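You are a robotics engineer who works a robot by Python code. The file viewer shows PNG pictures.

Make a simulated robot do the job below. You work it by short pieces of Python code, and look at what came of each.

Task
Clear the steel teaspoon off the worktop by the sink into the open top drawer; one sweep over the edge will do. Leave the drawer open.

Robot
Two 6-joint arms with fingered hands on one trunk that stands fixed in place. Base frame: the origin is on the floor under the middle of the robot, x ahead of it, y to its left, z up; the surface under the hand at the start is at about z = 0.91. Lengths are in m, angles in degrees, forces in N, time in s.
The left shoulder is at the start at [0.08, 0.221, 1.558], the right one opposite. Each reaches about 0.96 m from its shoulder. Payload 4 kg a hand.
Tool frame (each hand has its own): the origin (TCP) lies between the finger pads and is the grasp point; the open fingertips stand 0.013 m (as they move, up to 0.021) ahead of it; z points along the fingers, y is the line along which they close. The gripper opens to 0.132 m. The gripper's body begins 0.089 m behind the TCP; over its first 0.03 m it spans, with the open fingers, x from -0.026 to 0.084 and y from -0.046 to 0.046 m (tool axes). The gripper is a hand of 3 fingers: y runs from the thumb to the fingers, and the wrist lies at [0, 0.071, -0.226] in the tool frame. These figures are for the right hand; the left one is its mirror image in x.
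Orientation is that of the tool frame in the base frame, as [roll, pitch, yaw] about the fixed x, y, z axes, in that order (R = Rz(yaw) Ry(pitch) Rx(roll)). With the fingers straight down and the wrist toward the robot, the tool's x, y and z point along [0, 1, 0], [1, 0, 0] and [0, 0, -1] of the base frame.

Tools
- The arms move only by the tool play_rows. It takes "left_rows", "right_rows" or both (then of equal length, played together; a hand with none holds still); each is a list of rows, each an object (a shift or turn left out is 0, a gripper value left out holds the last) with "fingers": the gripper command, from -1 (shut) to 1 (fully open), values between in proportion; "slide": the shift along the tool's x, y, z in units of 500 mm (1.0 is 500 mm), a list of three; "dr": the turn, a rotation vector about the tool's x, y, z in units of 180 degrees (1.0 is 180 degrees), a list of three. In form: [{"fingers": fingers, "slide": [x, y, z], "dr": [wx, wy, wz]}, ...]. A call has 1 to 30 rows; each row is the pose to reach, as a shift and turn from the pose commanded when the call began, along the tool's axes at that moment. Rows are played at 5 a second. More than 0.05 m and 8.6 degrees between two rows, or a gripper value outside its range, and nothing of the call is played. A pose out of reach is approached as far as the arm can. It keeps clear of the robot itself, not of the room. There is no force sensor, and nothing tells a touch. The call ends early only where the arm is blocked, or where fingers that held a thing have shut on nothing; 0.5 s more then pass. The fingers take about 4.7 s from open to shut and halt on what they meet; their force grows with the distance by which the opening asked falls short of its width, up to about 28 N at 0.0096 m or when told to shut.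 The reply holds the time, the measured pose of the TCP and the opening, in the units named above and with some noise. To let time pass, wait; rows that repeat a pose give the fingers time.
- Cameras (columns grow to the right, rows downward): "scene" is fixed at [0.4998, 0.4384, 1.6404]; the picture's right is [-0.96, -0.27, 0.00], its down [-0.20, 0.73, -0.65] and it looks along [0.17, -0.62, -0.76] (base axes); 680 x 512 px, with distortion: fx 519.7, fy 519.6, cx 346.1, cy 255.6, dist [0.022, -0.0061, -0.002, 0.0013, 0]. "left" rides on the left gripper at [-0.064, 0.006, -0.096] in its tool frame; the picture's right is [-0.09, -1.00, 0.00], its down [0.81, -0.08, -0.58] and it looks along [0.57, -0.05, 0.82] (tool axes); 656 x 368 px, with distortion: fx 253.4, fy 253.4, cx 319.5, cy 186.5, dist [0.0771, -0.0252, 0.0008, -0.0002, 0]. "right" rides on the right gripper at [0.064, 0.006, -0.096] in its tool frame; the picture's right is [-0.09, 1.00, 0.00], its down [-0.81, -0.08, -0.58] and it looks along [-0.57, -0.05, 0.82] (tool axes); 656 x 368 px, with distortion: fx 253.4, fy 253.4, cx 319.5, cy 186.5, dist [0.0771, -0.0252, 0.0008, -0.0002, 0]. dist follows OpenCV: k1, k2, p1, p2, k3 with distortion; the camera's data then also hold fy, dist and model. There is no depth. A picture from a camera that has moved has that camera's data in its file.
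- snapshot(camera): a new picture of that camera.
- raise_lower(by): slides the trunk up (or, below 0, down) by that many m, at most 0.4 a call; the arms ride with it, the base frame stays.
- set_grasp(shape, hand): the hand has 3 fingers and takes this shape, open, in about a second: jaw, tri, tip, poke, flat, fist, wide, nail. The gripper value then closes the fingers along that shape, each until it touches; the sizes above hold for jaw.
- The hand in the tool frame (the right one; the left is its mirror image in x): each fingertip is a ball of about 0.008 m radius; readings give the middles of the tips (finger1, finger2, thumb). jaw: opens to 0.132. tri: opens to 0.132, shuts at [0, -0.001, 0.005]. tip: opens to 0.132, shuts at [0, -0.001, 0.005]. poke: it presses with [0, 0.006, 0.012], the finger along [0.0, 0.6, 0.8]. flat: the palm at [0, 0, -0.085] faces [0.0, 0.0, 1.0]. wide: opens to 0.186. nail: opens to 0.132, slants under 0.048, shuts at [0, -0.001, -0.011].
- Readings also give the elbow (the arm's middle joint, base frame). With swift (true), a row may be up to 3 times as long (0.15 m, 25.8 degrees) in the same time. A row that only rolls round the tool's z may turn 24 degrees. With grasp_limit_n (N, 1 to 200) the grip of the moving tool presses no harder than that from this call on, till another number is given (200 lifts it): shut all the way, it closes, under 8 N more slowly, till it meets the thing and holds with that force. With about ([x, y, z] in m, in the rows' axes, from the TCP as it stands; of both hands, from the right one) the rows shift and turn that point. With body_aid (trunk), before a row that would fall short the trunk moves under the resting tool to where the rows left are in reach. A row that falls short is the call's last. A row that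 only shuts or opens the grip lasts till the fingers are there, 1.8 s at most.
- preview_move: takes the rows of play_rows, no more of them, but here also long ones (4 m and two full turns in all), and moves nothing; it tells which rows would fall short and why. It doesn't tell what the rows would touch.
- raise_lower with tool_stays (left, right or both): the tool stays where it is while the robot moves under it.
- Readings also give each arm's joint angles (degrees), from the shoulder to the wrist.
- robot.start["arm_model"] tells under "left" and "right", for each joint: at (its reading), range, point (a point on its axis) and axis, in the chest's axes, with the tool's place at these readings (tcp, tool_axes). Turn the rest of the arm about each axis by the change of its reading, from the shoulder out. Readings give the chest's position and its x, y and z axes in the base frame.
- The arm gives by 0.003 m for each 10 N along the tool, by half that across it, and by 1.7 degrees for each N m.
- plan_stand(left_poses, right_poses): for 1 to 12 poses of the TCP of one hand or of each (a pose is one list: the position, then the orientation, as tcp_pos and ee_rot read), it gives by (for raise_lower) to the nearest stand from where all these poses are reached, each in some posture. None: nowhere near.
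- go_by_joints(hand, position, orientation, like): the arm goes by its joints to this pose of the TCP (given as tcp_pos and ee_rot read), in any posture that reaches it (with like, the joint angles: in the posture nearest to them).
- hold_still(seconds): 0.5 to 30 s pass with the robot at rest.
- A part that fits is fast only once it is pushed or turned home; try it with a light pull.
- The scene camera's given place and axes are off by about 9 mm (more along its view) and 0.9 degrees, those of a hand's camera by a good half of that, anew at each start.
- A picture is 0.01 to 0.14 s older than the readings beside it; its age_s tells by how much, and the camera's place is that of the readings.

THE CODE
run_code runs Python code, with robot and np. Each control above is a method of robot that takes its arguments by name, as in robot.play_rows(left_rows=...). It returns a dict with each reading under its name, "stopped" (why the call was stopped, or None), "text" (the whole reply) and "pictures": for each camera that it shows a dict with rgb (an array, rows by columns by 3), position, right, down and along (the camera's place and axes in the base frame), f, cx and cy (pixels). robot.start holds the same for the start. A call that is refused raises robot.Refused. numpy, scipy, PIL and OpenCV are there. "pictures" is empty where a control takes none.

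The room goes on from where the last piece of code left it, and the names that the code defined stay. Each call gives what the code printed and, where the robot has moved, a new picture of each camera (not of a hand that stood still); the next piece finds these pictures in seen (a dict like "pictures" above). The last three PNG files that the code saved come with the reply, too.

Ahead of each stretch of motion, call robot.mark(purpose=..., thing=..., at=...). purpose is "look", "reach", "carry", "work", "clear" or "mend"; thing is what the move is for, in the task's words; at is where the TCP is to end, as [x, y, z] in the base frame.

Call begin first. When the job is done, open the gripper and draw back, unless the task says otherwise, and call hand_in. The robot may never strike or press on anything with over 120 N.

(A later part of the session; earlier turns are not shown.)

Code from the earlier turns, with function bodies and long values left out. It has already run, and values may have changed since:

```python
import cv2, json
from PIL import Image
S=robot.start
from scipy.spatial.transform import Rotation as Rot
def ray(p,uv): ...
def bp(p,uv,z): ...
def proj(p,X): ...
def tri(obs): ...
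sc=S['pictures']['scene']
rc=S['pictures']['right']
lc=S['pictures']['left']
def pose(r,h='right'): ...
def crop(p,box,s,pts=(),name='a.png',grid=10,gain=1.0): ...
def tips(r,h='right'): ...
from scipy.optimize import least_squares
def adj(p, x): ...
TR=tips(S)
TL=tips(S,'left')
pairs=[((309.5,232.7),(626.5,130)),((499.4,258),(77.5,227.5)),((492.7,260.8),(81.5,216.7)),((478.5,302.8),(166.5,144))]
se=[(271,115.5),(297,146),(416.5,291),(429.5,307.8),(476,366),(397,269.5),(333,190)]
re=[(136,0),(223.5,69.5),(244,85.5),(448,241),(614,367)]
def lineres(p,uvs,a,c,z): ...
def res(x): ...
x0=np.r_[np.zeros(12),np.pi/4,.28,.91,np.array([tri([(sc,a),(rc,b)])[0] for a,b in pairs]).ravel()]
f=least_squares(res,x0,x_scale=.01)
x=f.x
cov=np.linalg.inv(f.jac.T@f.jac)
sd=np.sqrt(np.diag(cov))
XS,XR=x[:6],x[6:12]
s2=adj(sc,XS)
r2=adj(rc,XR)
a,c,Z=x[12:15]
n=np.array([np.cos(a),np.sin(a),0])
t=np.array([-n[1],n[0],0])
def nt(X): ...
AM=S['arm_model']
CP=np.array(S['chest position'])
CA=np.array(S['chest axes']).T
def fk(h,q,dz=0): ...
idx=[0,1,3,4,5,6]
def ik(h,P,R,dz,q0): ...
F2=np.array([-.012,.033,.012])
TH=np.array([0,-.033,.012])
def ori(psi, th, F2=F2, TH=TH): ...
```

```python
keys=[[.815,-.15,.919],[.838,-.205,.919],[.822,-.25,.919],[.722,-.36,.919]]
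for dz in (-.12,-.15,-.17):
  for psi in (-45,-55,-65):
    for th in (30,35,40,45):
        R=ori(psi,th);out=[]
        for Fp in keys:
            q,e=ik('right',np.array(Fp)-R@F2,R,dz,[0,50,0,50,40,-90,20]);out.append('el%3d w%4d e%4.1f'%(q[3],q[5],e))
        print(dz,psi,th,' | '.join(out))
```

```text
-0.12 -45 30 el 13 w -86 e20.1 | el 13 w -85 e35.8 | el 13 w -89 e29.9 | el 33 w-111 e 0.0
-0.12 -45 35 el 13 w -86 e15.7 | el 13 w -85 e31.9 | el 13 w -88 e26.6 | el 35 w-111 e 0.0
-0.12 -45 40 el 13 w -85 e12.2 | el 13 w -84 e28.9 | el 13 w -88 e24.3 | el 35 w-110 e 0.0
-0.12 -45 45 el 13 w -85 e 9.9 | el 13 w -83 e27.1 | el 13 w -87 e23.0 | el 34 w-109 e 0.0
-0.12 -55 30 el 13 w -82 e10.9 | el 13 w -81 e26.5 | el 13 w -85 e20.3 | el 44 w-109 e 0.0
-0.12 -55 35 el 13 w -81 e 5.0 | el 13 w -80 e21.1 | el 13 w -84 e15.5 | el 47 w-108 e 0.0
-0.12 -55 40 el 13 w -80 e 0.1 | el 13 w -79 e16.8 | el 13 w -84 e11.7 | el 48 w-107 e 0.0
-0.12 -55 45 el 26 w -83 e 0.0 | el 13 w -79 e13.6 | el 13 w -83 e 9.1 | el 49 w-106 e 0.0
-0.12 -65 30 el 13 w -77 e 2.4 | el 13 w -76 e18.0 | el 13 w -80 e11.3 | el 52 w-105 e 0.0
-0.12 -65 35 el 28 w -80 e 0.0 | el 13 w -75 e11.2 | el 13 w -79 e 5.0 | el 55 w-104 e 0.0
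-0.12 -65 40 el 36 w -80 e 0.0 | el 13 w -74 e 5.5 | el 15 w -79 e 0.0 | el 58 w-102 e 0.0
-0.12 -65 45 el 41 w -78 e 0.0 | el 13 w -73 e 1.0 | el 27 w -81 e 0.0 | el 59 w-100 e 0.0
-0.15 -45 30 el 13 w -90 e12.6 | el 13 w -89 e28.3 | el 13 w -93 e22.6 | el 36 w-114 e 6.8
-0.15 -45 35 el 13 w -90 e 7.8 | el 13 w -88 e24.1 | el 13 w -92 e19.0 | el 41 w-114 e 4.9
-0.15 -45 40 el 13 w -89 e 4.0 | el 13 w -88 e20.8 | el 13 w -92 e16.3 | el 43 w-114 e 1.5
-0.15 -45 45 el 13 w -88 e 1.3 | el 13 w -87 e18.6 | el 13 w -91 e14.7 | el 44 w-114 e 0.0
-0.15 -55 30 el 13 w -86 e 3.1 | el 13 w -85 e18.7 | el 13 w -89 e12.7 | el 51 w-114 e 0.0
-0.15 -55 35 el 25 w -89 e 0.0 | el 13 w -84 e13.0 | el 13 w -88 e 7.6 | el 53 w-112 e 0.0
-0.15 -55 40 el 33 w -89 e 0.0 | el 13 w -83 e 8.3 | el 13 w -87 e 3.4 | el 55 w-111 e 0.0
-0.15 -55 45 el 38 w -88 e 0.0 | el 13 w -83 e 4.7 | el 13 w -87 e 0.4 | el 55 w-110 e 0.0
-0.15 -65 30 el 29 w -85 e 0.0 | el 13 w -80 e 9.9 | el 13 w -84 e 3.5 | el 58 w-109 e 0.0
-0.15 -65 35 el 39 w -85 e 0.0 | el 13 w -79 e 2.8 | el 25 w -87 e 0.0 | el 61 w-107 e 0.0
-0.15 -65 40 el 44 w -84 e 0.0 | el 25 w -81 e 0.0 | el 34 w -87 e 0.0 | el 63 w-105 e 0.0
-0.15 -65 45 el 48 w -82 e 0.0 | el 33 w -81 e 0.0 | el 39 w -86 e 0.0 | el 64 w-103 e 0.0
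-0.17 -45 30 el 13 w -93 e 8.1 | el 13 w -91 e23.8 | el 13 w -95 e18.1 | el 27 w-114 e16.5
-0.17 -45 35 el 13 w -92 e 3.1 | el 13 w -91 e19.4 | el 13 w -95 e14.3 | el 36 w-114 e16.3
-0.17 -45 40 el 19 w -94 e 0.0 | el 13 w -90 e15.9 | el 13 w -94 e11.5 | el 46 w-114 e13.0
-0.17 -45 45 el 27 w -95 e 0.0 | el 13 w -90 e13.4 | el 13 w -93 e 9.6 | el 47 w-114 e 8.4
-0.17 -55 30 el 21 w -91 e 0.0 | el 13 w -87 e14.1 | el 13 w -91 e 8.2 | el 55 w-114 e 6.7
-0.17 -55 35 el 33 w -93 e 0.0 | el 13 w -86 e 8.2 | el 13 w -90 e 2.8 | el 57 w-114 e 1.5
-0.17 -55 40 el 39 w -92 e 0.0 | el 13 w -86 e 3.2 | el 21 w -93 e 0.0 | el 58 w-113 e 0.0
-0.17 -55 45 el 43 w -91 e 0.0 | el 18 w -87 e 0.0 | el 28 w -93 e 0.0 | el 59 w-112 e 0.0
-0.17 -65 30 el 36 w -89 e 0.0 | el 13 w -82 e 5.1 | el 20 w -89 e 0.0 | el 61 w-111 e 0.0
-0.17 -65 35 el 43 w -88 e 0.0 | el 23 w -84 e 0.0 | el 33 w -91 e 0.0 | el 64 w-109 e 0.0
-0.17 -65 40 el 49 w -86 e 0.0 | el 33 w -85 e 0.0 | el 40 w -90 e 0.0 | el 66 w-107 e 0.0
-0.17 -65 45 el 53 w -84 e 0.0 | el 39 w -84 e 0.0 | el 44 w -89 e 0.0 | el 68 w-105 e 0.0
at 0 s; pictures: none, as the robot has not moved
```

```python
F1=np.array([.012,.033,.012])
keys=[[.815,-.15,.919],[.841,-.205,.919],[.825,-.25,.919],[.715,-.36,.919],[.66,-.38,1.02]]
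for dz in (-.06,-.08,-.1):
  for psi in (135,145,155):
    for th in (10,18,25):
        R=ori(psi,0,F1);L=np.array([np.cos(np.radians(psi)),np.sin(np.radians(psi)),0]);R=ori(psi,-th,F1);out=[]
        for Fp in keys:
            q,e=ik('right',np.array(Fp)-R@TH,R,dz,[0,50,0,50,-50,-50,-90]);out.append('el%3d %4d w%4d r%4d e%4.1f'%(q[3],q[4],q[5],q[6],e))
        print(dz,psi,th,' | '.join(out))
R=ori(140,-18,F1);print(R)
eul=Rot.from_matrix(R).as_euler('xyz',degrees=True)
print(robot.plan_stand(right_poses=[list(np.array(k)-R@TH)+list(eul) for k in keys])['text'])
```

```text
-0.06 135 10 el 13  -42 w -47 r -86 e16.0 | el 13  -42 w -42 r -89 e27.5 | el 13  -40 w -42 r -94 e15.0 | el 63  -24 w -60 r-123 e 0.0 | el 90  -19 w -78 r-134 e 0.0
-0.06 135 18 el 13  -39 w -43 r -85 e 0.9 | el 13  -39 w -38 r -88 e13.8 | el 13  -35 w -38 r -95 e 1.8 | el 67  -17 w -55 r-124 e 0.0 | el 94  -12 w -74 r-133 e 0.0
-0.06 135 25 el 34  -31 w -45 r -92 e 0.0 | el 13  -35 w -33 r -88 e 3.1 | el 31  -25 w -40 r-102 e 0.0 | el 70  -10 w -51 r-126 e 0.0 | el 95   -5 w -70 r-133 e 0.0
-0.06 145 10 el 13  -39 w -42 r -97 e 9.0 | el 13  -38 w -37 r-101 e21.3 | el 13  -35 w -37 r-107 e 9.4 | el 64  -17 w -56 r-136 e 0.0 | el 91  -12 w -75 r-145 e 0.0
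-0.06 145 18 el 25  -29 w -42 r-103 e 0.0 | el 13  -31 w -32 r-103 e10.3 | el 18  -24 w -35 r-113 e 0.0 | el 67   -8 w -53 r-139 e 0.0 | el 93   -4 w -72 r-145 e 0.0
-0.06 145 25 el 36  -22 w -41 r-108 e 0.0 | el 13  -24 w -28 r-107 e 2.4 | el 31  -14 w -35 r-120 e 0.0 | el 68    0 w -50 r-142 e 0.0 | el 94    3 w -69 r-146 e 0.0
-0.06 155 10 el 13  -32 w -37 r-111 e 3.9 | el 13  -31 w -32 r-116 e17.1 | el 13  -26 w -33 r-123 e 5.9 | el 65   -8 w -53 r-150 e 0.0 | el 92   -4 w -73 r-157 e 0.0
-0.06 155 18 el 28  -20 w -39 r-120 e 0.0 | el 13  -20 w -28 r-122 e 9.5 | el 17  -13 w -31 r-132 e 0.0 | el 66    1 w -51 r-154 e 0.0 | el 92    4 w -72 r-157 e 0.0
-0.06 155 25 el 35  -10 w -37 r-125 e 0.0 | el 13   -8 w -24 r-130 e 5.0 | el 25    0 w -31 r-141 e 0.0 | el 65   11 w -50 r-158 e 0.0 | el 91   11 w -70 r-158 e 0.0
-0.08 135 10 el 13  -41 w -50 r -88 e 9.4 | el 13  -40 w -45 r -91 e20.7 | el 13  -38 w -45 r -96 e 8.3 | el 66  -23 w -63 r-124 e 0.0 | el 92  -19 w -80 r-135 e 0.0
-0.08 135 18 el 29  -34 w -51 r -93 e 0.0 | el 13  -37 w -40 r -91 e 6.7 | el 28  -29 w -46 r-103 e 0.0 | el 71  -16 w -59 r-125 e 0.0 | el 96  -12 w -77 r-134 e 0.0
-0.08 135 25 el 41  -29 w -50 r -95 e 0.0 | el 26  -29 w -41 r -96 e 0.0 | el 39  -23 w -45 r-106 e 0.0 | el 73   -9 w -54 r-126 e 0.0 | el 98   -5 w -73 r-134 e 0.0
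-0.08 145 10 el 13  -37 w -45 r-100 e 2.5 | el 13  -36 w -40 r-104 e14.5 | el 13  -33 w -40 r-110 e 2.7 | el 68  -16 w -59 r-137 e 0.0 | el 93  -12 w -78 r-146 e 0.0
-0.08 145 18 el 35  -26 w -48 r-108 e 0.0 | el 13  -29 w -35 r-106 e 3.2 | el 31  -20 w -43 r-118 e 0.0 | el 71   -7 w -56 r-139 e 0.0 | el 95   -4 w -75 r-145 e 0.0
-0.08 145 25 el 43  -20 w -45 r-110 e 0.0 | el 27  -18 w -37 r-114 e 0.0 | el 38  -12 w -41 r-122 e 0.0 | el 72    0 w -53 r-142 e 0.0 | el 96    3 w -73 r-145 e 0.0
-0.08 155 10 el 23  -28 w -44 r-117 e 0.0 | el 13  -29 w -35 r-118 e10.3 | el 18  -23 w -38 r-127 e 0.0 | el 69   -8 w -57 r-151 e 0.0 | el 94   -4 w -76 r-157 e 0.0
-0.08 155 18 el 36  -17 w -44 r-123 e 0.0 | el 13  -18 w -31 r-124 e 2.4 | el 31  -10 w -39 r-135 e 0.0 | el 69    1 w -55 r-154 e 0.0 | el 94    3 w -75 r-157 e 0.0
-0.08 155 25 el 42   -9 w -42 r-127 e 0.0 | el 22   -5 w -32 r-133 e 0.0 | el 35    0 w -38 r-141 e 0.0 | el 69   10 w -53 r-157 e 0.0 | el 94   11 w -73 r-157 e 0.0
-0.1 135 10 el 13  -39 w -53 r -90 e 3.4 | el 13  -39 w -47 r -93 e14.5 | el 13  -37 w -48 r -99 e 2.2 | el 70  -23 w -66 r-126 e 0.0 | el 94  -19 w -83 r-136 e 0.0
-0.1 135 18 el 37  -31 w -56 r -97 e 0.0 | el 13  -35 w -43 r -94 e 0.2 | el 36  -27 w -51 r-106 e 0.0 | el 74  -16 w -62 r-126 e 0.0 | el 98  -12 w -80 r-135 e 0.0
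-0.1 135 25 el 47  -27 w -53 r -98 e 0.0 | el 35  -26 w -46 r-100 e 0.0 | el 45  -21 w -49 r-108 e 0.0 | el 77   -9 w -58 r-127 e 0.0 | el100   -5 w -76 r-134 e 0.0
-0.1 145 10 el 25  -32 w -52 r-106 e 0.0 | el 13  -34 w -42 r-106 e 8.3 | el 25  -28 w -48 r-116 e 0.0 | el 71  -16 w -62 r-138 e 0.0 | el 95  -12 w -81 r-147 e 0.0
-0.1 145 18 el 41  -25 w -52 r-110 e 0.0 | el 24  -24 w -43 r-112 e 0.0 | el 38  -19 w -47 r-121 e 0.0 | el 74   -7 w -59 r-140 e 0.0 | el 97   -4 w -78 r-146 e 0.0
-0.1 145 25 el 48  -18 w -49 r-112 e 0.0 | el 36  -16 w -42 r-117 e 0.0 | el 44  -11 w -45 r-124 e 0.0 | el 75    0 w -56 r-142 e 0.0 | el 98    3 w -76 r-145 e 0.0
-0.1 155 10 el 33  -25 w -50 r-121 e 0.0 | el 13  -27 w -38 r-121 e 4.1 | el 31  -19 w -45 r-132 e 0.0 | el 72   -7 w -60 r-151 e 0.0 | el 96   -4 w -79 r-157 e 0.0
-0.1 155 18 el 42  -16 w -49 r-125 e 0.0 | el 26  -14 w -40 r-129 e 0.0 | el 38   -9 w -44 r-137 e 0.0 | el 73    1 w -58 r-154 e 0.0 | el 96    3 w -78 r-157 e 0.0
-0.1 155 25 el 47   -8 w -46 r-128 e 0.0 | el 33   -4 w -39 r-134 e 0.0 | el 41    0 w -42 r-141 e 0.0 | el 72   10 w -56 r-156 e 0.0 | el 96   11 w -76 r-157 e 0.0
[[-0.7385 -0.6443  0.1986]
 [-0.6018  0.7627  0.2367]
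 [-0.304   0.0553 -0.9511]]
by: -0.3
at 0 s; pictures: scene
```

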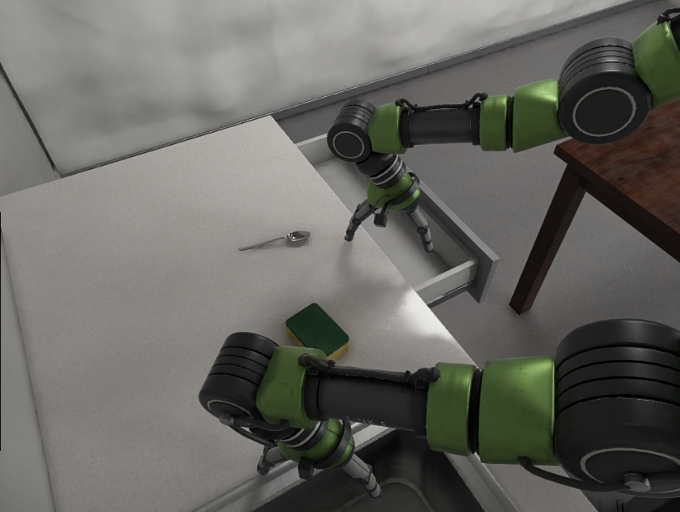

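```python
def mkrows(P0,R0,poses,g=None):
    rows=[]
    for i,(P,R) in enumerate(poses):
        r={'slide':(R0.T@(P-P0)/.5).tolist(),'dr':(Rot.from_matrix(R0.T@R).as_rotvec()/np.pi).tolist()}
        if g is not None: r['fingers']=float(g)
        rows.append(r)
    return rows
def steps(P0,R0,poses):
    o=[]
    for P,R in poses:
        o.append((round(np.linalg.norm(P-P0)*1000),round(np.degrees(Rot.from_matrix(R0.T@R).magnitude()),1)));P0,R0=P,R
    return np.array(o).T
def ease(N,k=3):
    w=np.array([min(1,(i+1)/(k+1),(N-i)/(k+1)) for i in range(N)]);return np.cumsum(w)/w.sum()
DZ=-.12
RS=ori(142,-20,F1)
P0,R0=pose(S);PL0,RL0=pose(S,'left')
PH=np.array([.812,-.148,.918+.03])-RS@TH+[0,0,-DZ]
N=20;rv=Rot.from_matrix(R0.T@RS).as_rotvec()
app=[]
for s in ease(N):
    P=P0+(PH-P0)*s;P[2]=P0[2]+(PH[2]-P0[2])*s
    app.append((P,R0@Rot.from_rotvec(rv*s).as_matrix()))
q=S['right_joint angles']
for P,R in app:
    q,e=ik('right',P,R,0,q);print(P,q[idx].round(),round(e,1),'low tip',min((P+R@np.array(v))[2] for v in ([.012,.074,.005],[-.012,.074,.005],[0,-.075,.004])).round(3))
print(steps(P0,R0,app))
# left: rise by as much as the trunk will sink
qL0=np.array(S['left_joint angles']);qL1=qL0+[0,2,0,17,0,3,0]
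pa,Ra,_=fk('left',qL0);lap=[]
for s in ease(N):
    p,R,_=fk('left',qL0+(qL1-qL0)*s);lap.append((PL0+p-pa,R@Ra.T@RL0))
print(lap[-1],nt(lap[-1][0]))
print(robot.preview_move(right_rows=mkrows(P0,R0,app,-.2),left_rows=mkrows(PL0,RL0,lap))['text'])
test=app+[(np.array(k)-RS@TH+[0,0,-DZ],RS) for k in keys]
print(robot.preview_move(right_rows=mkrows(P0,R0,test))['text'])
```

```text
[ 0.6026 -0.2206  0.9439] [  -0.   41.   33.   -1. -114.   -2.] 0.0 low tip 0.939
[ 0.6081 -0.2178  0.948 ] [  -1.   41.   34.   -3. -114.   -5.] 0.0 low tip 0.943
[ 0.6163 -0.2136  0.9542] [  -2.   41.   35.   -7. -114.  -10.] 0.0 low tip 0.947
[ 0.6274 -0.208   0.9624] [  -4.   41.   37.  -11. -113.  -16.] 0.0 low tip 0.954
[ 0.6384 -0.2024  0.9706] [  -5.   41.   38.  -15. -112.  -23.] 0.0 low tip 0.961
[ 0.6494 -0.1968  0.9788] [  -6.   41.   41.  -19. -110.  -29.] 0.0 low tip 0.967
[ 0.6605 -0.1912  0.987 ] [  -7.   40.   43.  -23. -108.  -36.] 0.0 low tip 0.975
[ 0.6715 -0.1856  0.9952] [  -8.   40.   45.  -26. -106.  -42.] 0.0 low tip 0.982
[ 0.6825 -0.18    1.0034] [  -9.   40.   47.  -29. -103.  -49.] 0.0 low tip 0.989
[ 0.6936 -0.1744  1.0116] [  -9.   39.   49.  -31. -100.  -55.] 0.0 low tip 0.997
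[ 0.7046 -0.1688  1.0198] [-10.  39.  51. -32. -96. -61.] 0.0 low tip 1.005
[ 0.7156 -0.1632  1.028 ] [-10.  39.  53. -33. -92. -68.] 0.0 low tip 1.013
[ 0.7266 -0.1576  1.0362] [-10.  38.  54. -34. -88. -74.] 0.0 low tip 1.022
[ 0.7377 -0.1521  1.0444] [-10.  38.  55. -33. -83. -80.] 0.0 low tip 1.031
[ 0.7487 -0.1465  1.0526] [-10.  39.  56. -32. -79. -87.] 0.0 low tip 1.04
[ 0.7597 -0.1409  1.0608] [ -9.  39.  56. -31. -74. -93.] 0.0 low tip 1.049
[ 0.7708 -0.1353  1.069 ] [  -9.   40.   56.  -28.  -69. -100.] 0.0 low tip 1.058
[ 0.779  -0.1311  1.0751] [  -9.   40.   55.  -26.  -65. -106.] 0.0 low tip 1.066
[ 0.7845 -0.1283  1.0792] [  -8.   41.   55.  -24.  -63. -110.] 0.0 low tip 1.07
[ 0.7873 -0.1269  1.0813] [  -8.   41.   55.  -23.  -62. -112.] 0.0 low tip 1.073
[[ 4.   7.  11.  15.  15.  15.  15.  15.  15.  15.  15.  15.  15.  15.
  15.  15.  15.  11.   7.   4. ]
 [ 1.9  3.9  5.8  7.8  7.8  7.8  7.8  7.8  7.8  7.8  7.8  7.8  7.8  7.8
   7.8  7.8  7.8  5.8  3.9  1.9]]
(array([0.7213, 0.2207, 1.0537]), array([[ 0.    ,  0.9279,  0.373 ],
       [ 1.    , -0.    ,  0.    ],
       [ 0.    ,  0.373 , -0.9279]])) [ 0.3872 -0.3494  1.0537]
every row is in reach
left fingertips at the last pose, as now bent (base frame): [[0.789, 0.209, 1.078], [0.789, 0.233, 1.078], [0.651, 0.221, 1.023]]
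right fingertips at the last pose, as now bent (base frame): [[0.729, -0.077, 1.079], [0.746, -0.062, 1.087], [0.837, -0.18, 1.075]]
every row is in reach
right fingertips at the last pose, as now bent (base frame): [[0.577, -0.309, 1.151], [0.594, -0.294, 1.159], [0.685, -0.412, 1.147]]
at 0 s; pictures: scene
```

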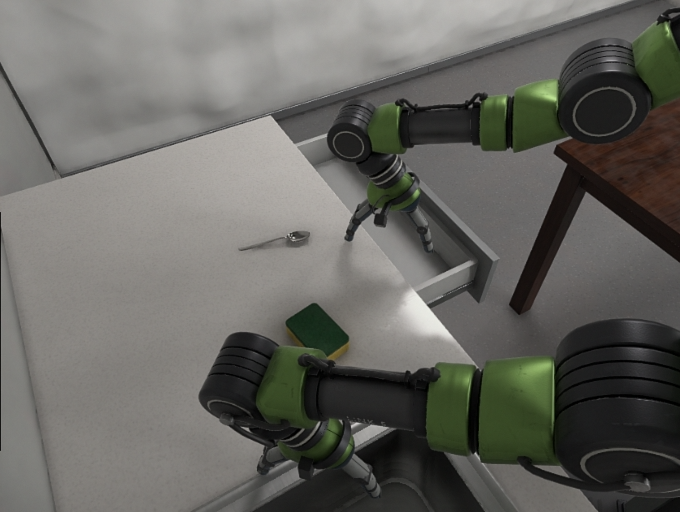

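```python
qL1=qL0+[0,12,0,5,0,2,0];lap=[]
for s in ease(N):
    p,R,_=fk('left',qL0+(qL1-qL0)*s);lap.append((PL0+p-pa,R@Ra.T@RL0))
lt=lap[-1][0]+np.array(S['left_fingertips'])@lap[-1][1].T
print(lt,[nt(v) for v in lt],'back edge',nt(bp(s2,(40,420),Z)))
rr=mkrows(P0,R0,app,-.2);lr=mkrows(PL0,RL0,lap)
pv=robot.preview_move(right_rows=rr,left_rows=lr)['text'];print(pv)
assert 'every row is in reach' in pv and lt[:,2].min()+DZ>.95
robot.mark(purpose='reach',thing='steel teaspoon',at=PH.tolist())
r1=robot.play_rows(right_rows=rr,left_rows=lr)
print(r1['text'],r1['pictures'].keys())
```

```text
[[0.8213 0.2083 1.1124]
 [0.8212 0.2323 1.1121]
 [0.68   0.2206 1.0646]] [array([ 0.4497, -0.4284,  1.1124]), array([ 0.4665, -0.4113,  1.1121]), array([ 0.3577, -0.3204,  1.0646])] back edge [ 0.6169 -0.5456  0.9097]
every row is in reach
left fingertips at the last pose, as now bent (base frame): [[0.818, 0.209, 1.113], [0.818, 0.233, 1.113], [0.677, 0.221, 1.065]]
right fingertips at the last pose, as now bent (base frame): [[0.729, -0.077, 1.079], [0.746, -0.062, 1.087], [0.837, -0.18, 1.075]]
Traceback (most recent call last):
  File "code10", line 9, in <module>
    assert 'every row is in reach' in pv and lt[:,2].min()+DZ>.95
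           ^^^^^^^^^^^^^^^^^^^^^^^^^^^^^^^^^^^^^^^^^^^^^^^^^^^^^^
AssertionError
at 0 s; pictures: scene
```

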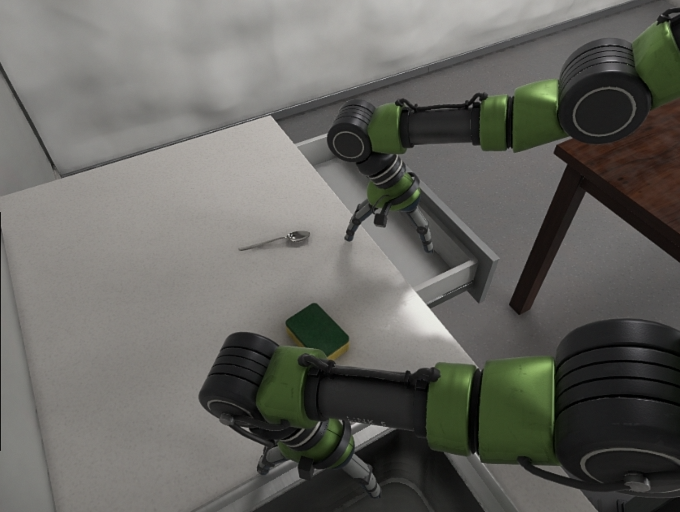

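```python
qL1=qL0+[0,13,0,7,0,2,0];lap=[]
for s in ease(N):
    p,R,_=fk('left',qL0+(qL1-qL0)*s);lap.append((PL0+p-pa,R@Ra.T@RL0))
lt=lap[-1][0]+np.array(S['left_fingertips'])@lap[-1][1].T
print(lt)
rr=mkrows(P0,R0,app,-.23);lr=mkrows(PL0,RL0,lap)
pv=robot.preview_move(right_rows=rr,left_rows=lr)['text'];print(pv)
assert 'every row is in reach' in pv and lt[:,2].min()+DZ>.95
robot.mark(purpose='reach',thing='steel teaspoon',at=PH.tolist())
r1=robot.play_rows(right_rows=rr,left_rows=lr)
print(r1['text'],r1['pictures'].keys())
```

```text
[[0.8367 0.2083 1.1404]
 [0.8366 0.2323 1.14  ]
 [0.6981 0.2206 1.0852]]
every row is in reach
left fingertips at the last pose, as now bent (base frame): [[0.834, 0.209, 1.141], [0.834, 0.233, 1.141], [0.695, 0.221, 1.086]]
right fingertips at the last pose, as now bent (base frame): [[0.729, -0.077, 1.079], [0.746, -0.062, 1.087], [0.837, -0.18, 1.075]]
t: 5.6
left_tcp_pos: [0.7643, 0.2202, 1.1166]
left_ee_rot: [158.1, -0.2, 89.9]
left_grip_width: 0.1318
left_shape: jaw
left_fingertips: [[-0.0124, 0.0746, 0.0045], [0.0116, 0.0744, 0.0048], [-0.0001, -0.0746, 0.004]]
left_joint angles: [-0.1, 51.1, 0.0, 45.8, -0.2, -114.7, 0.1]
left_elbow: [0.397, 0.218, 1.3514]
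right_tcp_pos: [0.7871, -0.1266, 1.0844]
right_ee_rot: [176.5, 19.8, -139.1]
right_grip_width: 0.0504
right_shape: jaw
right_fingertips: [[0.0116, 0.0331, 0.0064], [-0.0124, 0.0324, 0.0062], [0.0001, -0.0335, 0.004]]
right_joint angles: [-8.1, 39.4, 0.0, 58.5, -23.0, -63.6, -112.3]
right_elbow: [0.3486, -0.1832, 1.2952]
left joints allow a turn about the tool's z of: [170.0, -170.0]
right joints allow a turn about the tool's z of: [50.0, -40.0]
trunk travel left (down, up): [-0.811, 0.029]
chest position: [0.0048, -0.0012, 1.5575]
chest axes: [[1.0, 0.0, -0.0039], [0.0, 1.0, -0.0002], [0.0039, 0.0002, 1.0]] dict_keys([])
at 6 s; pictures: scene, right, left
```

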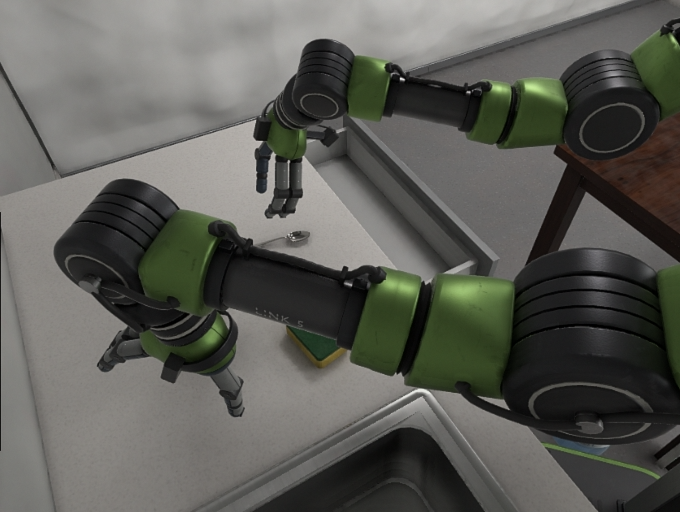

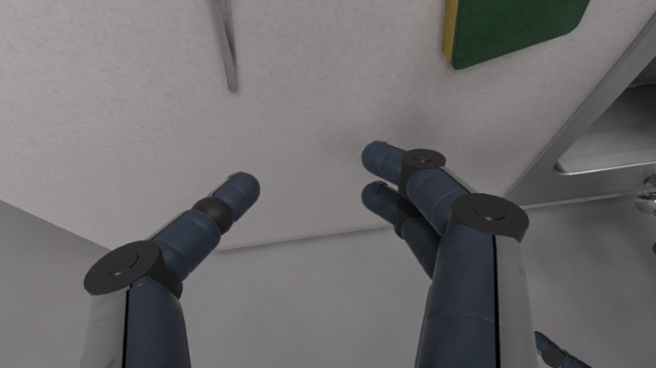

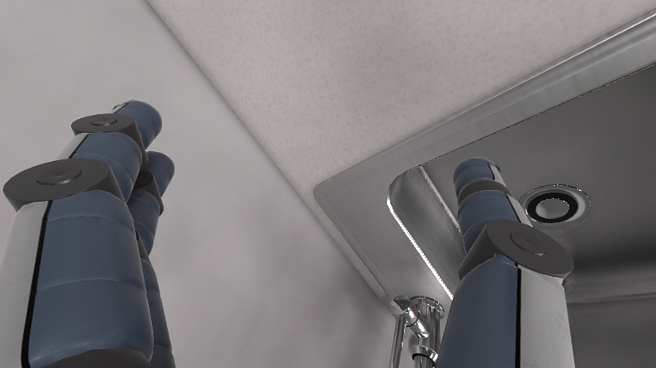

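```python
V1={k:dict(v) for k,v in seen.items()}
sn=[robot.snapshot(camera='right') for _ in range(4)]
print(sn[0].keys())
R1s=[s['pictures']['right'] for s in sn]
robot.mark(purpose='reach',thing='steel teaspoon',at=(PH+[0,0,DZ]).tolist())
r2_=robot.raise_lower(by=DZ)
print(r2_['text'])
```

```text
dict_keys(['stopped', 'text', 'taken', 'pictures'])
t: 7.6
left_tcp_pos: [0.7625, 0.2201, 0.9971]
left_ee_rot: [158.1, -0.2, 89.9]
left_grip_width: 0.1318
left_shape: jaw
left_fingertips: [[-0.0124, 0.0746, 0.0045], [0.0116, 0.0744, 0.0048], [-0.0001, -0.0746, 0.004]]
left_joint angles: [-0.1, 51.1, 0.0, 46.0, -0.2, -114.9, 0.1]
left_elbow: [0.3992, 0.2214, 1.2341]
right_tcp_pos: [0.7859, -0.1265, 0.9653]
right_ee_rot: [176.5, 19.8, -139.1]
right_grip_width: 0.0504
right_shape: jaw
right_fingertips: [[0.0116, 0.0331, 0.0064], [-0.0124, 0.0324, 0.0062], [0.0001, -0.0335, 0.004]]
right_joint angles: [-8.0, 39.4, 0.0, 58.7, -22.9, -63.8, -112.5]
right_elbow: [0.3449, -0.1835, 1.173]
trunk travel left (down, up): [-0.691, 0.149]
chest position: [0.0067, -0.0005, 1.4383]
chest axes: [[1.0, 0.0, -0.0042], [0.0, 1.0, -0.0002], [0.0042, 0.0002, 1.0]]
at 8 s; pictures: scene, right, left
```

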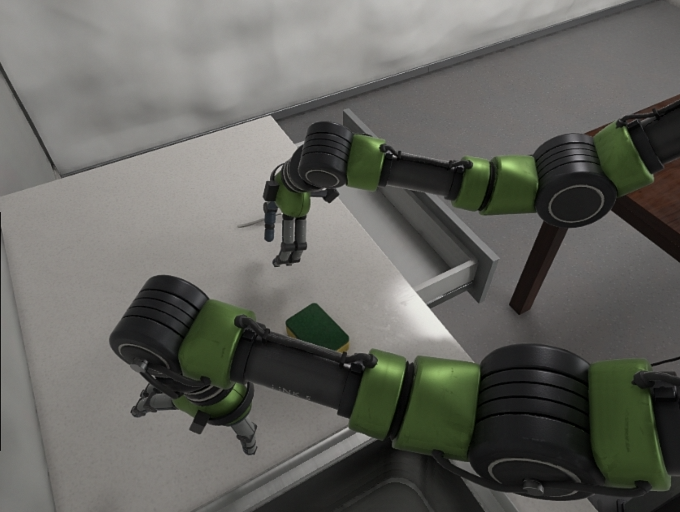

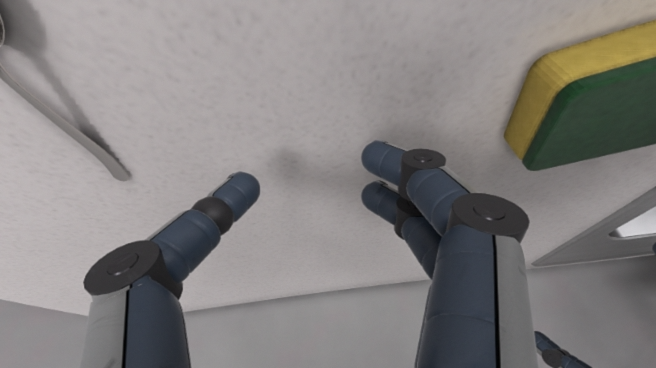

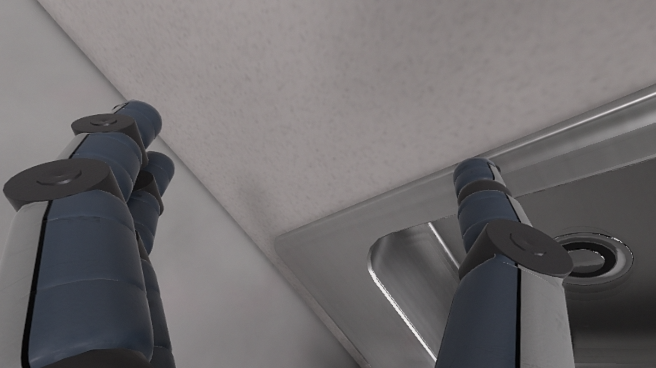

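```python
V2={k:dict(v) for k,v in seen.items()}
R2s=[robot.snapshot(camera='right')['pictures']['right'] for _ in range(4)]
S2s=[robot.snapshot(camera='scene')['pictures']['scene'] for _ in range(3)]
print('before',bp(adj(V1['right'],XR),(233,92),.912),bp(s2,(238.3,249),.912))
print('now',bp(adj(V2['right'],XR),(128,179),.912),bp(s2,(237.5,226),.912))
crop(S2s[-1],(220,170,350,280),9,proj(s2,tips(r2_)),'a.png',gain=1.3)
crop(R2s[-1],(0,0,440,260),3,proj(adj(V2['right'],XR),tips(r2_)),'b.png',grid=20,gain=1.2)
crop(V1['scene'],(220,150,350,260),9,proj(s2,tips(r1)),'c.png',gain=1.3)
print(tips(r2_))
```

```text
before [ 0.8763 -0.1445  0.912 ] [ 0.8741 -0.1471  0.912 ]
now [ 0.9    -0.1987  0.912 ] [ 0.8997 -0.2037  0.912 ]
[[ 0.7569 -0.1074  0.9573]
 [ 0.7744 -0.0932  0.9655]
 [ 0.8091 -0.1503  0.9596]]
at 8 s; pictures: a.png, b.png, c.png
```

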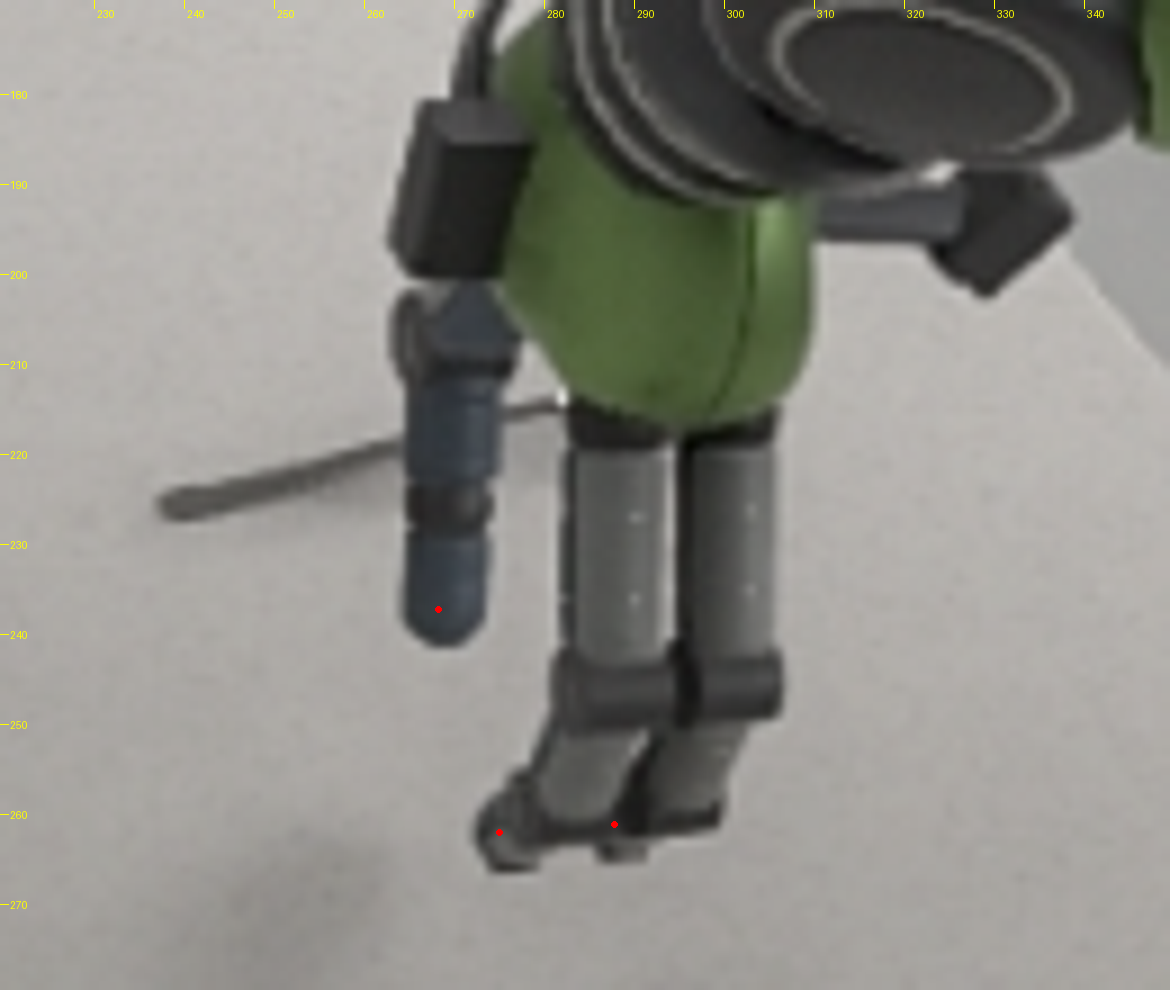

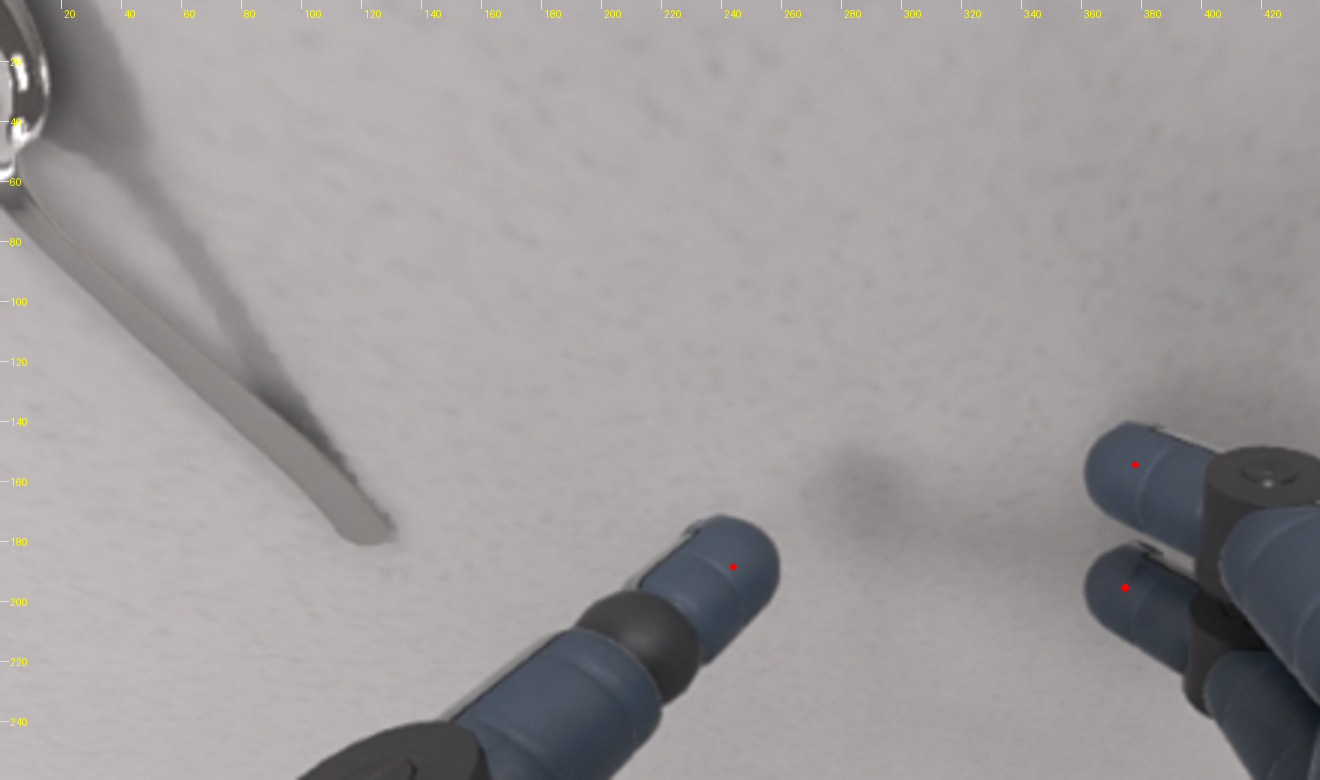

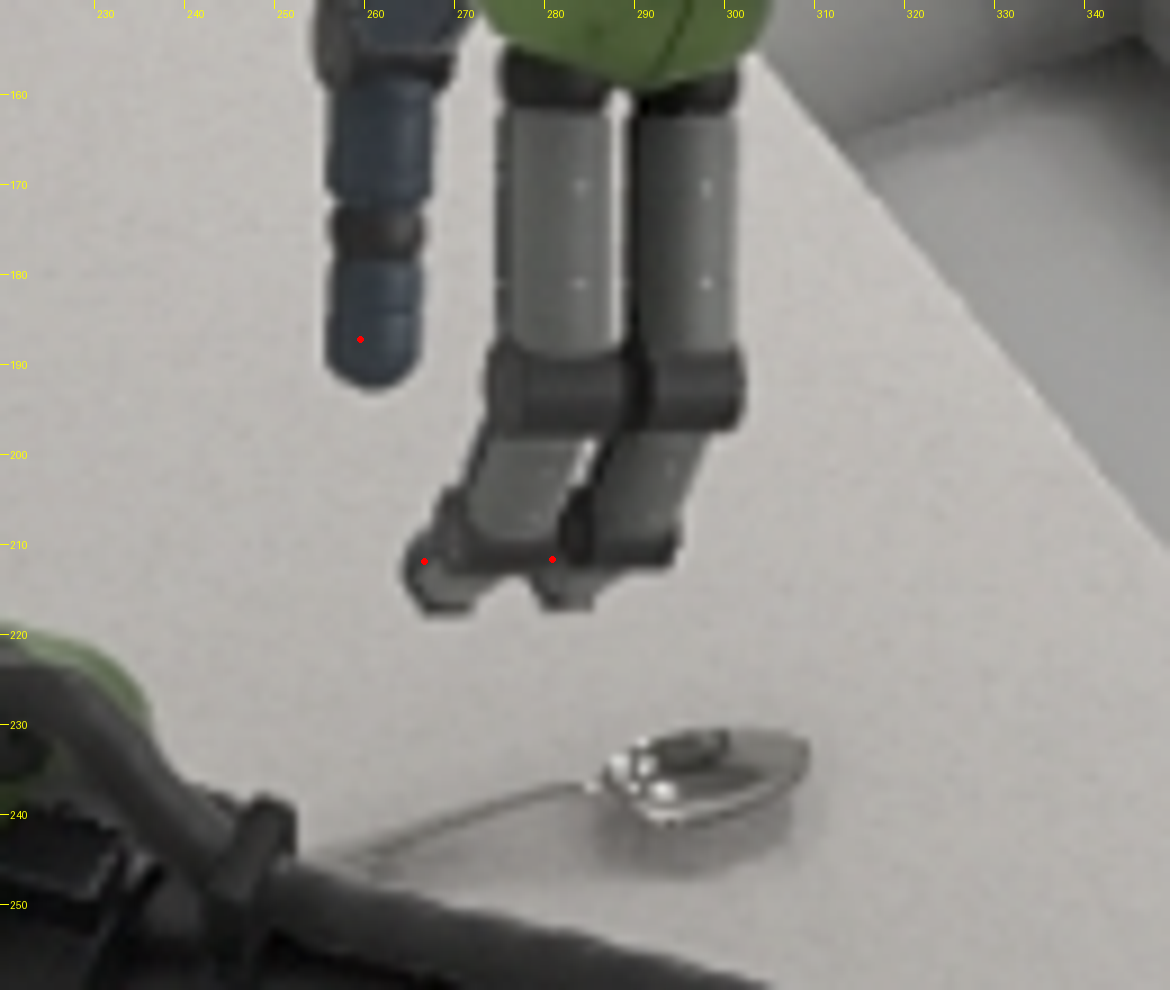

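```python
def avgcam(L):
    p=dict(L[0])
    for k in ('position','right','down','along'): p[k]=np.mean([q[k] for q in L],0)
    p['rgb']=np.mean([q['rgb'].astype(float) for q in L],0);return p
print([p['position'] for p in R1s+[V1['right']]]);print([p['position'] for p in R2s+[V2['right']]])
A1=avgcam(R1s+[V1['right']]);A2=avgcam(R2s+[V2['right']])
def ortho(p,z,xr,yr,res=.001):
    xs=np.arange(*xr,res);ys=np.arange(*yr,res);X,Y=np.meshgrid(xs,ys[::-1])
    uv=proj(p,np.stack([X.ravel(),Y.ravel(),np.full(X.size,z)],1)).astype(np.float32).reshape(*X.shape,2)
    return cv2.remap(p['rgb'].astype(np.float32),uv[...,0],uv[...,1],cv2.INTER_CUBIC)
def hp(a):
    g=a.mean(2);return cv2.GaussianBlur(g,(0,0),1)-cv2.GaussianBlur(g,(0,0),3.5)
a1,a2=adj(A1,XR),adj(A2,XR)
for xr,yr in [((.80,.85),(-.14,-.09)),((.78,.83),(-.09,-.04)),((.85,.90),(-.11,-.06))]:
    sc_=[]
    for z in np.arange(.895,.925,.001):
        u=hp(ortho(a1,z,xr,yr));v=hp(ortho(a2,z,xr,yr));sc_.append((np.corrcoef(u.ravel(),v.ravel())[0,1],z))
    u=hp(ortho(a1,.91,xr,yr));v=hp(ortho(a2,.91,xr,yr))
    print(max(sc_),cv2.phaseCorrelate(u,v))
o=[ortho(p,z,(.66,.96),(-.36,-.02)) for p,z in ((s2,.918),(adj(S2s[-1],XS),.918),(a2,.918))]
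Image.fromarray(np.clip(np.hstack(o),0,255).astype(np.uint8)).resize((1800,680)).save('a.png')
print('neck',tri([(s2,(282,213.7)),(a2,(1,56))]),'end',tri([(s2,(237,225.6)),(a2,(124,181))]))
print('old end',tri([(s2,(238.3,249)),(a1,(234,93))]),'old neck',bp(s2,(285.3,237),.924))
print('bowl rim',[bp(a2,uv,.919) for uv in [(12,44),(15,25),(7,2)]])
```

```text
[array([ 0.7162, -0.1872,  1.1529]), array([ 0.7162, -0.1872,  1.1529]), array([ 0.7162, -0.1872,  1.1529]), array([ 0.7162, -0.1872,  1.1529]), array([ 0.7162, -0.1872,  1.1529])]
[array([ 0.7156, -0.1884,  1.0349]), array([ 0.7156, -0.1884,  1.0349]), array([ 0.7156, -0.1884,  1.0349]), array([ 0.7156, -0.1884,  1.0349]), array([ 0.7157, -0.1884,  1.035 ])]
(np.float64(0.6886520216697226), np.float64(0.91)) ((0.6187074250398794, 0.5335673163182584), 0.7465275835107874)
(np.float64(0.028349996013774338), np.float64(0.897)) ((-3.8253342552971574, -2.7467989345268506), -0.05667819900512695)
(np.float64(0.4796648098979489), np.float64(0.912)) ((-2.5936385011286482, -0.5249954891298216), -0.24672355510570385)
neck (array([ 0.8203, -0.2467,  0.9242]), [np.float64(0.0012530974091478446), np.float64(0.0012530974091477193)]) end (array([ 0.8986, -0.2005,  0.9157]), [np.float64(0.0005888564587452289), np.float64(0.0005888564587450685)])
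old end (array([ 0.8728, -0.144 ,  0.9165]), [np.float64(0.00078862741795445), np.float64(0.000788627417954477)]) old neck [ 0.7937 -0.1899  0.924 ]
bowl rim [array([ 0.8157, -0.2444,  0.919 ]), array([ 0.8062, -0.243 ,  0.919 ]), array([ 0.798 , -0.2446,  0.919 ])]
at 8 s; pictures: a.png
```

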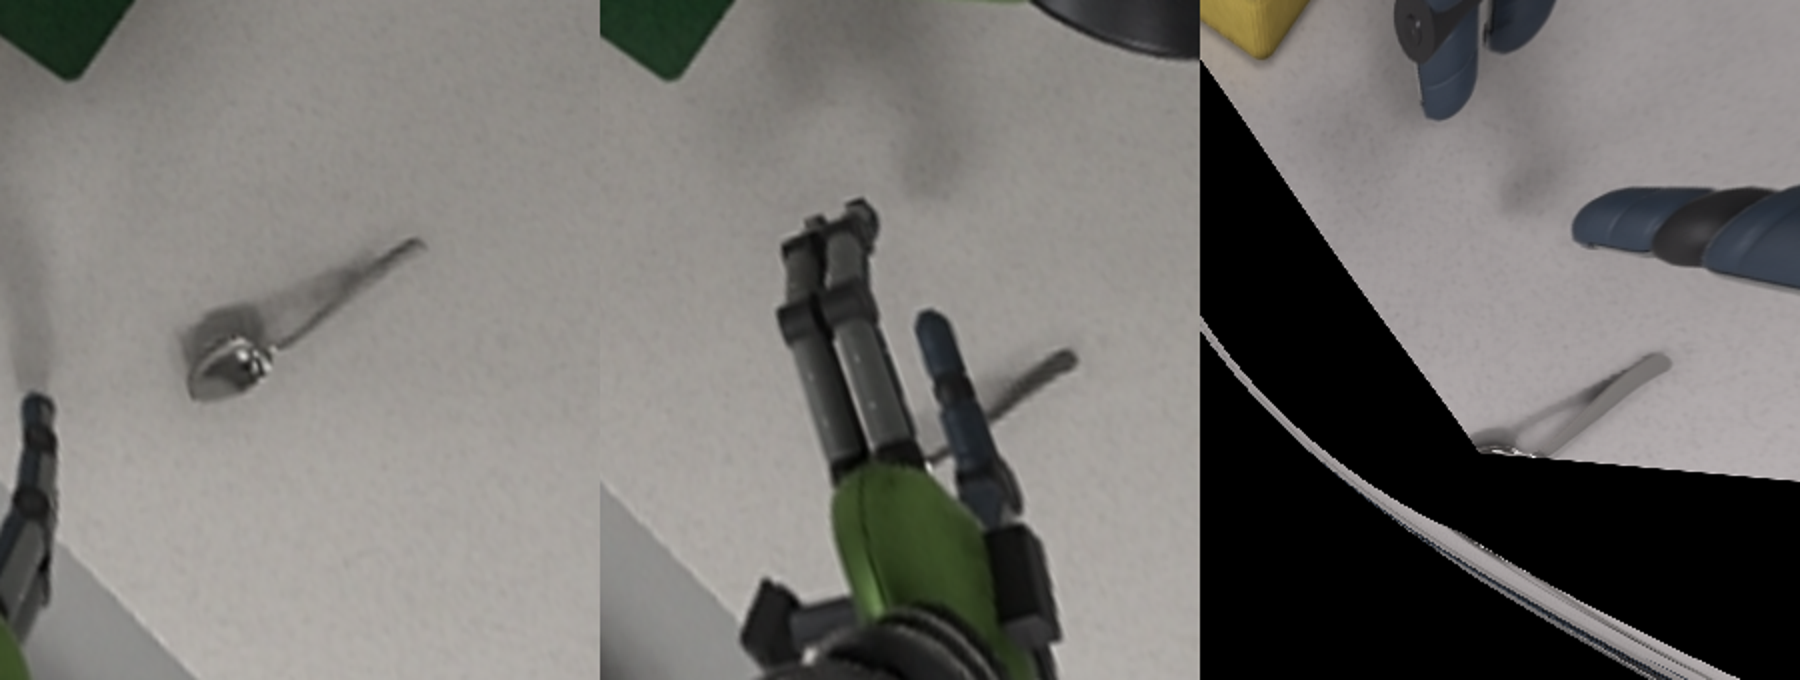

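```python
F1=np.array([.0118,.033,.0062]);TH=np.array([0,-.0335,.0042]);F2=np.array([-.0122,.033,.0062])
B=np.array([.7985,-.2597]);print(nt(np.r_[B,.91]))
Pc,Rc=PH+[0,0,DZ],RS
qn=r2_['right_joint angles'];print(fk('right',qn,DZ)[0],r2_['right_tcp_pos'],Pc)
keys=[np.r_[B+.066*np.array([np.cos(a_),np.sin(a_)]),.919] for a_ in np.radians([48,20,0,-20,-35])]
for dz in (-.12,-.14):
  for psi in (135,142,150):
    for th in (20,25,30,35):
        R=ori(psi,-th,F1,TH);out=[]
        for Fp in keys:
            q,e=ik('right',Fp-R@TH,R,dz,qn);out.append('el%3d e%4.1f'%(q[3],e))
        pv=robot.preview_move(right_rows=mkrows(Pc,Rc,[(k-R@TH+[0,0,DZ-dz],R) for k in keys]))['text'].split('\n')[0]
        print(dz,psi,th,' | '.join(out),pv[:150])
```

```text
[ 0.1048 -0.7456  0.91  ]
[ 0.7803 -0.1288  0.9667] [0.7859, -0.1265, 0.9653] [ 0.7873 -0.1269  0.9613]
-0.12 135 20 el 25 e 0.0 | el 13 e 7.7 | el 13 e10.5 | el 13 e 8.3 | el 13 e 3.7 right hand would fall short: row 2, 3, 4 (row 2: the arm is stretched; short by 0.009 m and 0.0 degrees; another posture of the arm reaches the last p
-0.12 135 25 el 35 e 0.0 | el 13 e 0.4 | el 13 e 3.5 | el 13 e 1.7 | el 23 e 0.0 every row is in reach
-0.12 135 30 el 41 e 0.0 | el 29 e 0.0 | el 23 e 0.0 | el 26 e 0.0 | el 32 e 0.0 every row is in reach
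-0.12 135 35 el 45 e 0.0 | el 35 e 0.0 | el 30 e 0.0 | el 32 e 0.0 | el 36 e 0.0 every row is in reach
-0.12 142 20 el 28 e 0.0 | el 13 e 6.3 | el 13 e 9.3 | el 13 e 7.5 | el 13 e 3.1 right hand would fall short: row 2, 3, 4 (row 2: the arm is stretched; short by 0.005 m and 0.0 degrees; another posture of the arm reaches the last p
-0.12 142 25 el 36 e 0.0 | el 13 e 0.4 | el 13 e 3.9 | el 13 e 2.4 | el 21 e 0.0 every row is in reach
-0.12 142 30 el 41 e 0.0 | el 26 e 0.0 | el 17 e 0.0 | el 21 e 0.0 | el 28 e 0.0 every row is in reach
-0.12 142 35 el 44 e 0.0 | el 32 e 0.0 | el 26 e 0.0 | el 27 e 0.0 | el 32 e 0.0 every row is in reach
-0.12 150 20 el 29 e 0.0 | el 13 e 6.3 | el 13 e 9.6 | el 13 e 8.2 | el 13 e 4.1 right hand would fall short: row 2, 3, 4 (row 2: the arm is stretched; short by 0.005 m and 0.0 degrees; another posture of the arm reaches the last p
-0.12 150 25 el 34 e 0.0 | el 13 e 2.3 | el 13 e 6.0 | el 13 e 5.0 | el 13 e 1.2 right hand would fall short: row 3, 4 (row 3: the arm is stretched; short by 0.01 m and 0.0 degrees; another posture of the arm reaches the last pose;
-0.12 150 30 el 38 e 0.0 | el 18 e 0.0 | el 13 e 3.4 | el 13 e 2.8 | el 18 e 0.0 every row is in reach
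-0.12 150 35 el 40 e 0.0 | el 23 e 0.0 | el 13 e 1.9 | el 13 e 1.6 | el 21 e 0.0 every row is in reach
-0.14 135 20 el 33 e 0.0 | el 13 e 2.0 | el 13 e 4.7 | el 13 e 2.6 | el 22 e 0.0 every row is in reach
-0.14 135 25 el 41 e 0.0 | el 28 e 0.0 | el 23 e 0.0 | el 26 e 0.0 | el 32 e 0.0 every row is in reach
-0.14 135 30 el 46 e 0.0 | el 36 e 0.0 | el 32 e 0.0 | el 34 e 0.0 | el 38 e 0.0 every row is in reach
-0.14 135 35 el 50 e 0.0 | el 41 e 0.0 | el 38 e 0.0 | el 39 e 0.0 | el 42 e 0.0 every row is in reach
-0.14 142 20 el 35 e 0.0 | el 13 e 0.6 | el 13 e 3.6 | el 13 e 1.8 | el 23 e 0.0 every row is in reach
-0.14 142 25 el 41 e 0.0 | el 28 e 0.0 | el 22 e 0.0 | el 25 e 0.0 | el 31 e 0.0 every row is in reach
-0.14 142 30 el 46 e 0.0 | el 35 e 0.0 | el 30 e 0.0 | el 31 e 0.0 | el 36 e 0.0 every row is in reach
-0.14 142 35 el 49 e 0.0 | el 38 e 0.0 | el 34 e 0.0 | el 35 e 0.0 | el 39 e 0.0 every row is in reach
-0.14 150 20 el 36 e 0.0 | el 13 e 0.6 | el 13 e 3.9 | el 13 e 2.5 | el 21 e 0.0 every row is in reach
-0.14 150 25 el 40 e 0.0 | el 25 e 0.0 | el 13 e 0.2 | el 18 e 0.0 | el 27 e 0.0 every row is in reach
-0.14 150 30 el 43 e 0.0 | el 30 e 0.0 | el 23 e 0.0 | el 24 e 0.0 | el 30 e 0.0 every row is in reach
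-0.14 150 35 el 45 e 0.0 | el 33 e 0.0 | el 26 e 0.0 | el 27 e 0.0 | el 31 e 0.0 every row is in reach
at 8 s; pictures: scene
```

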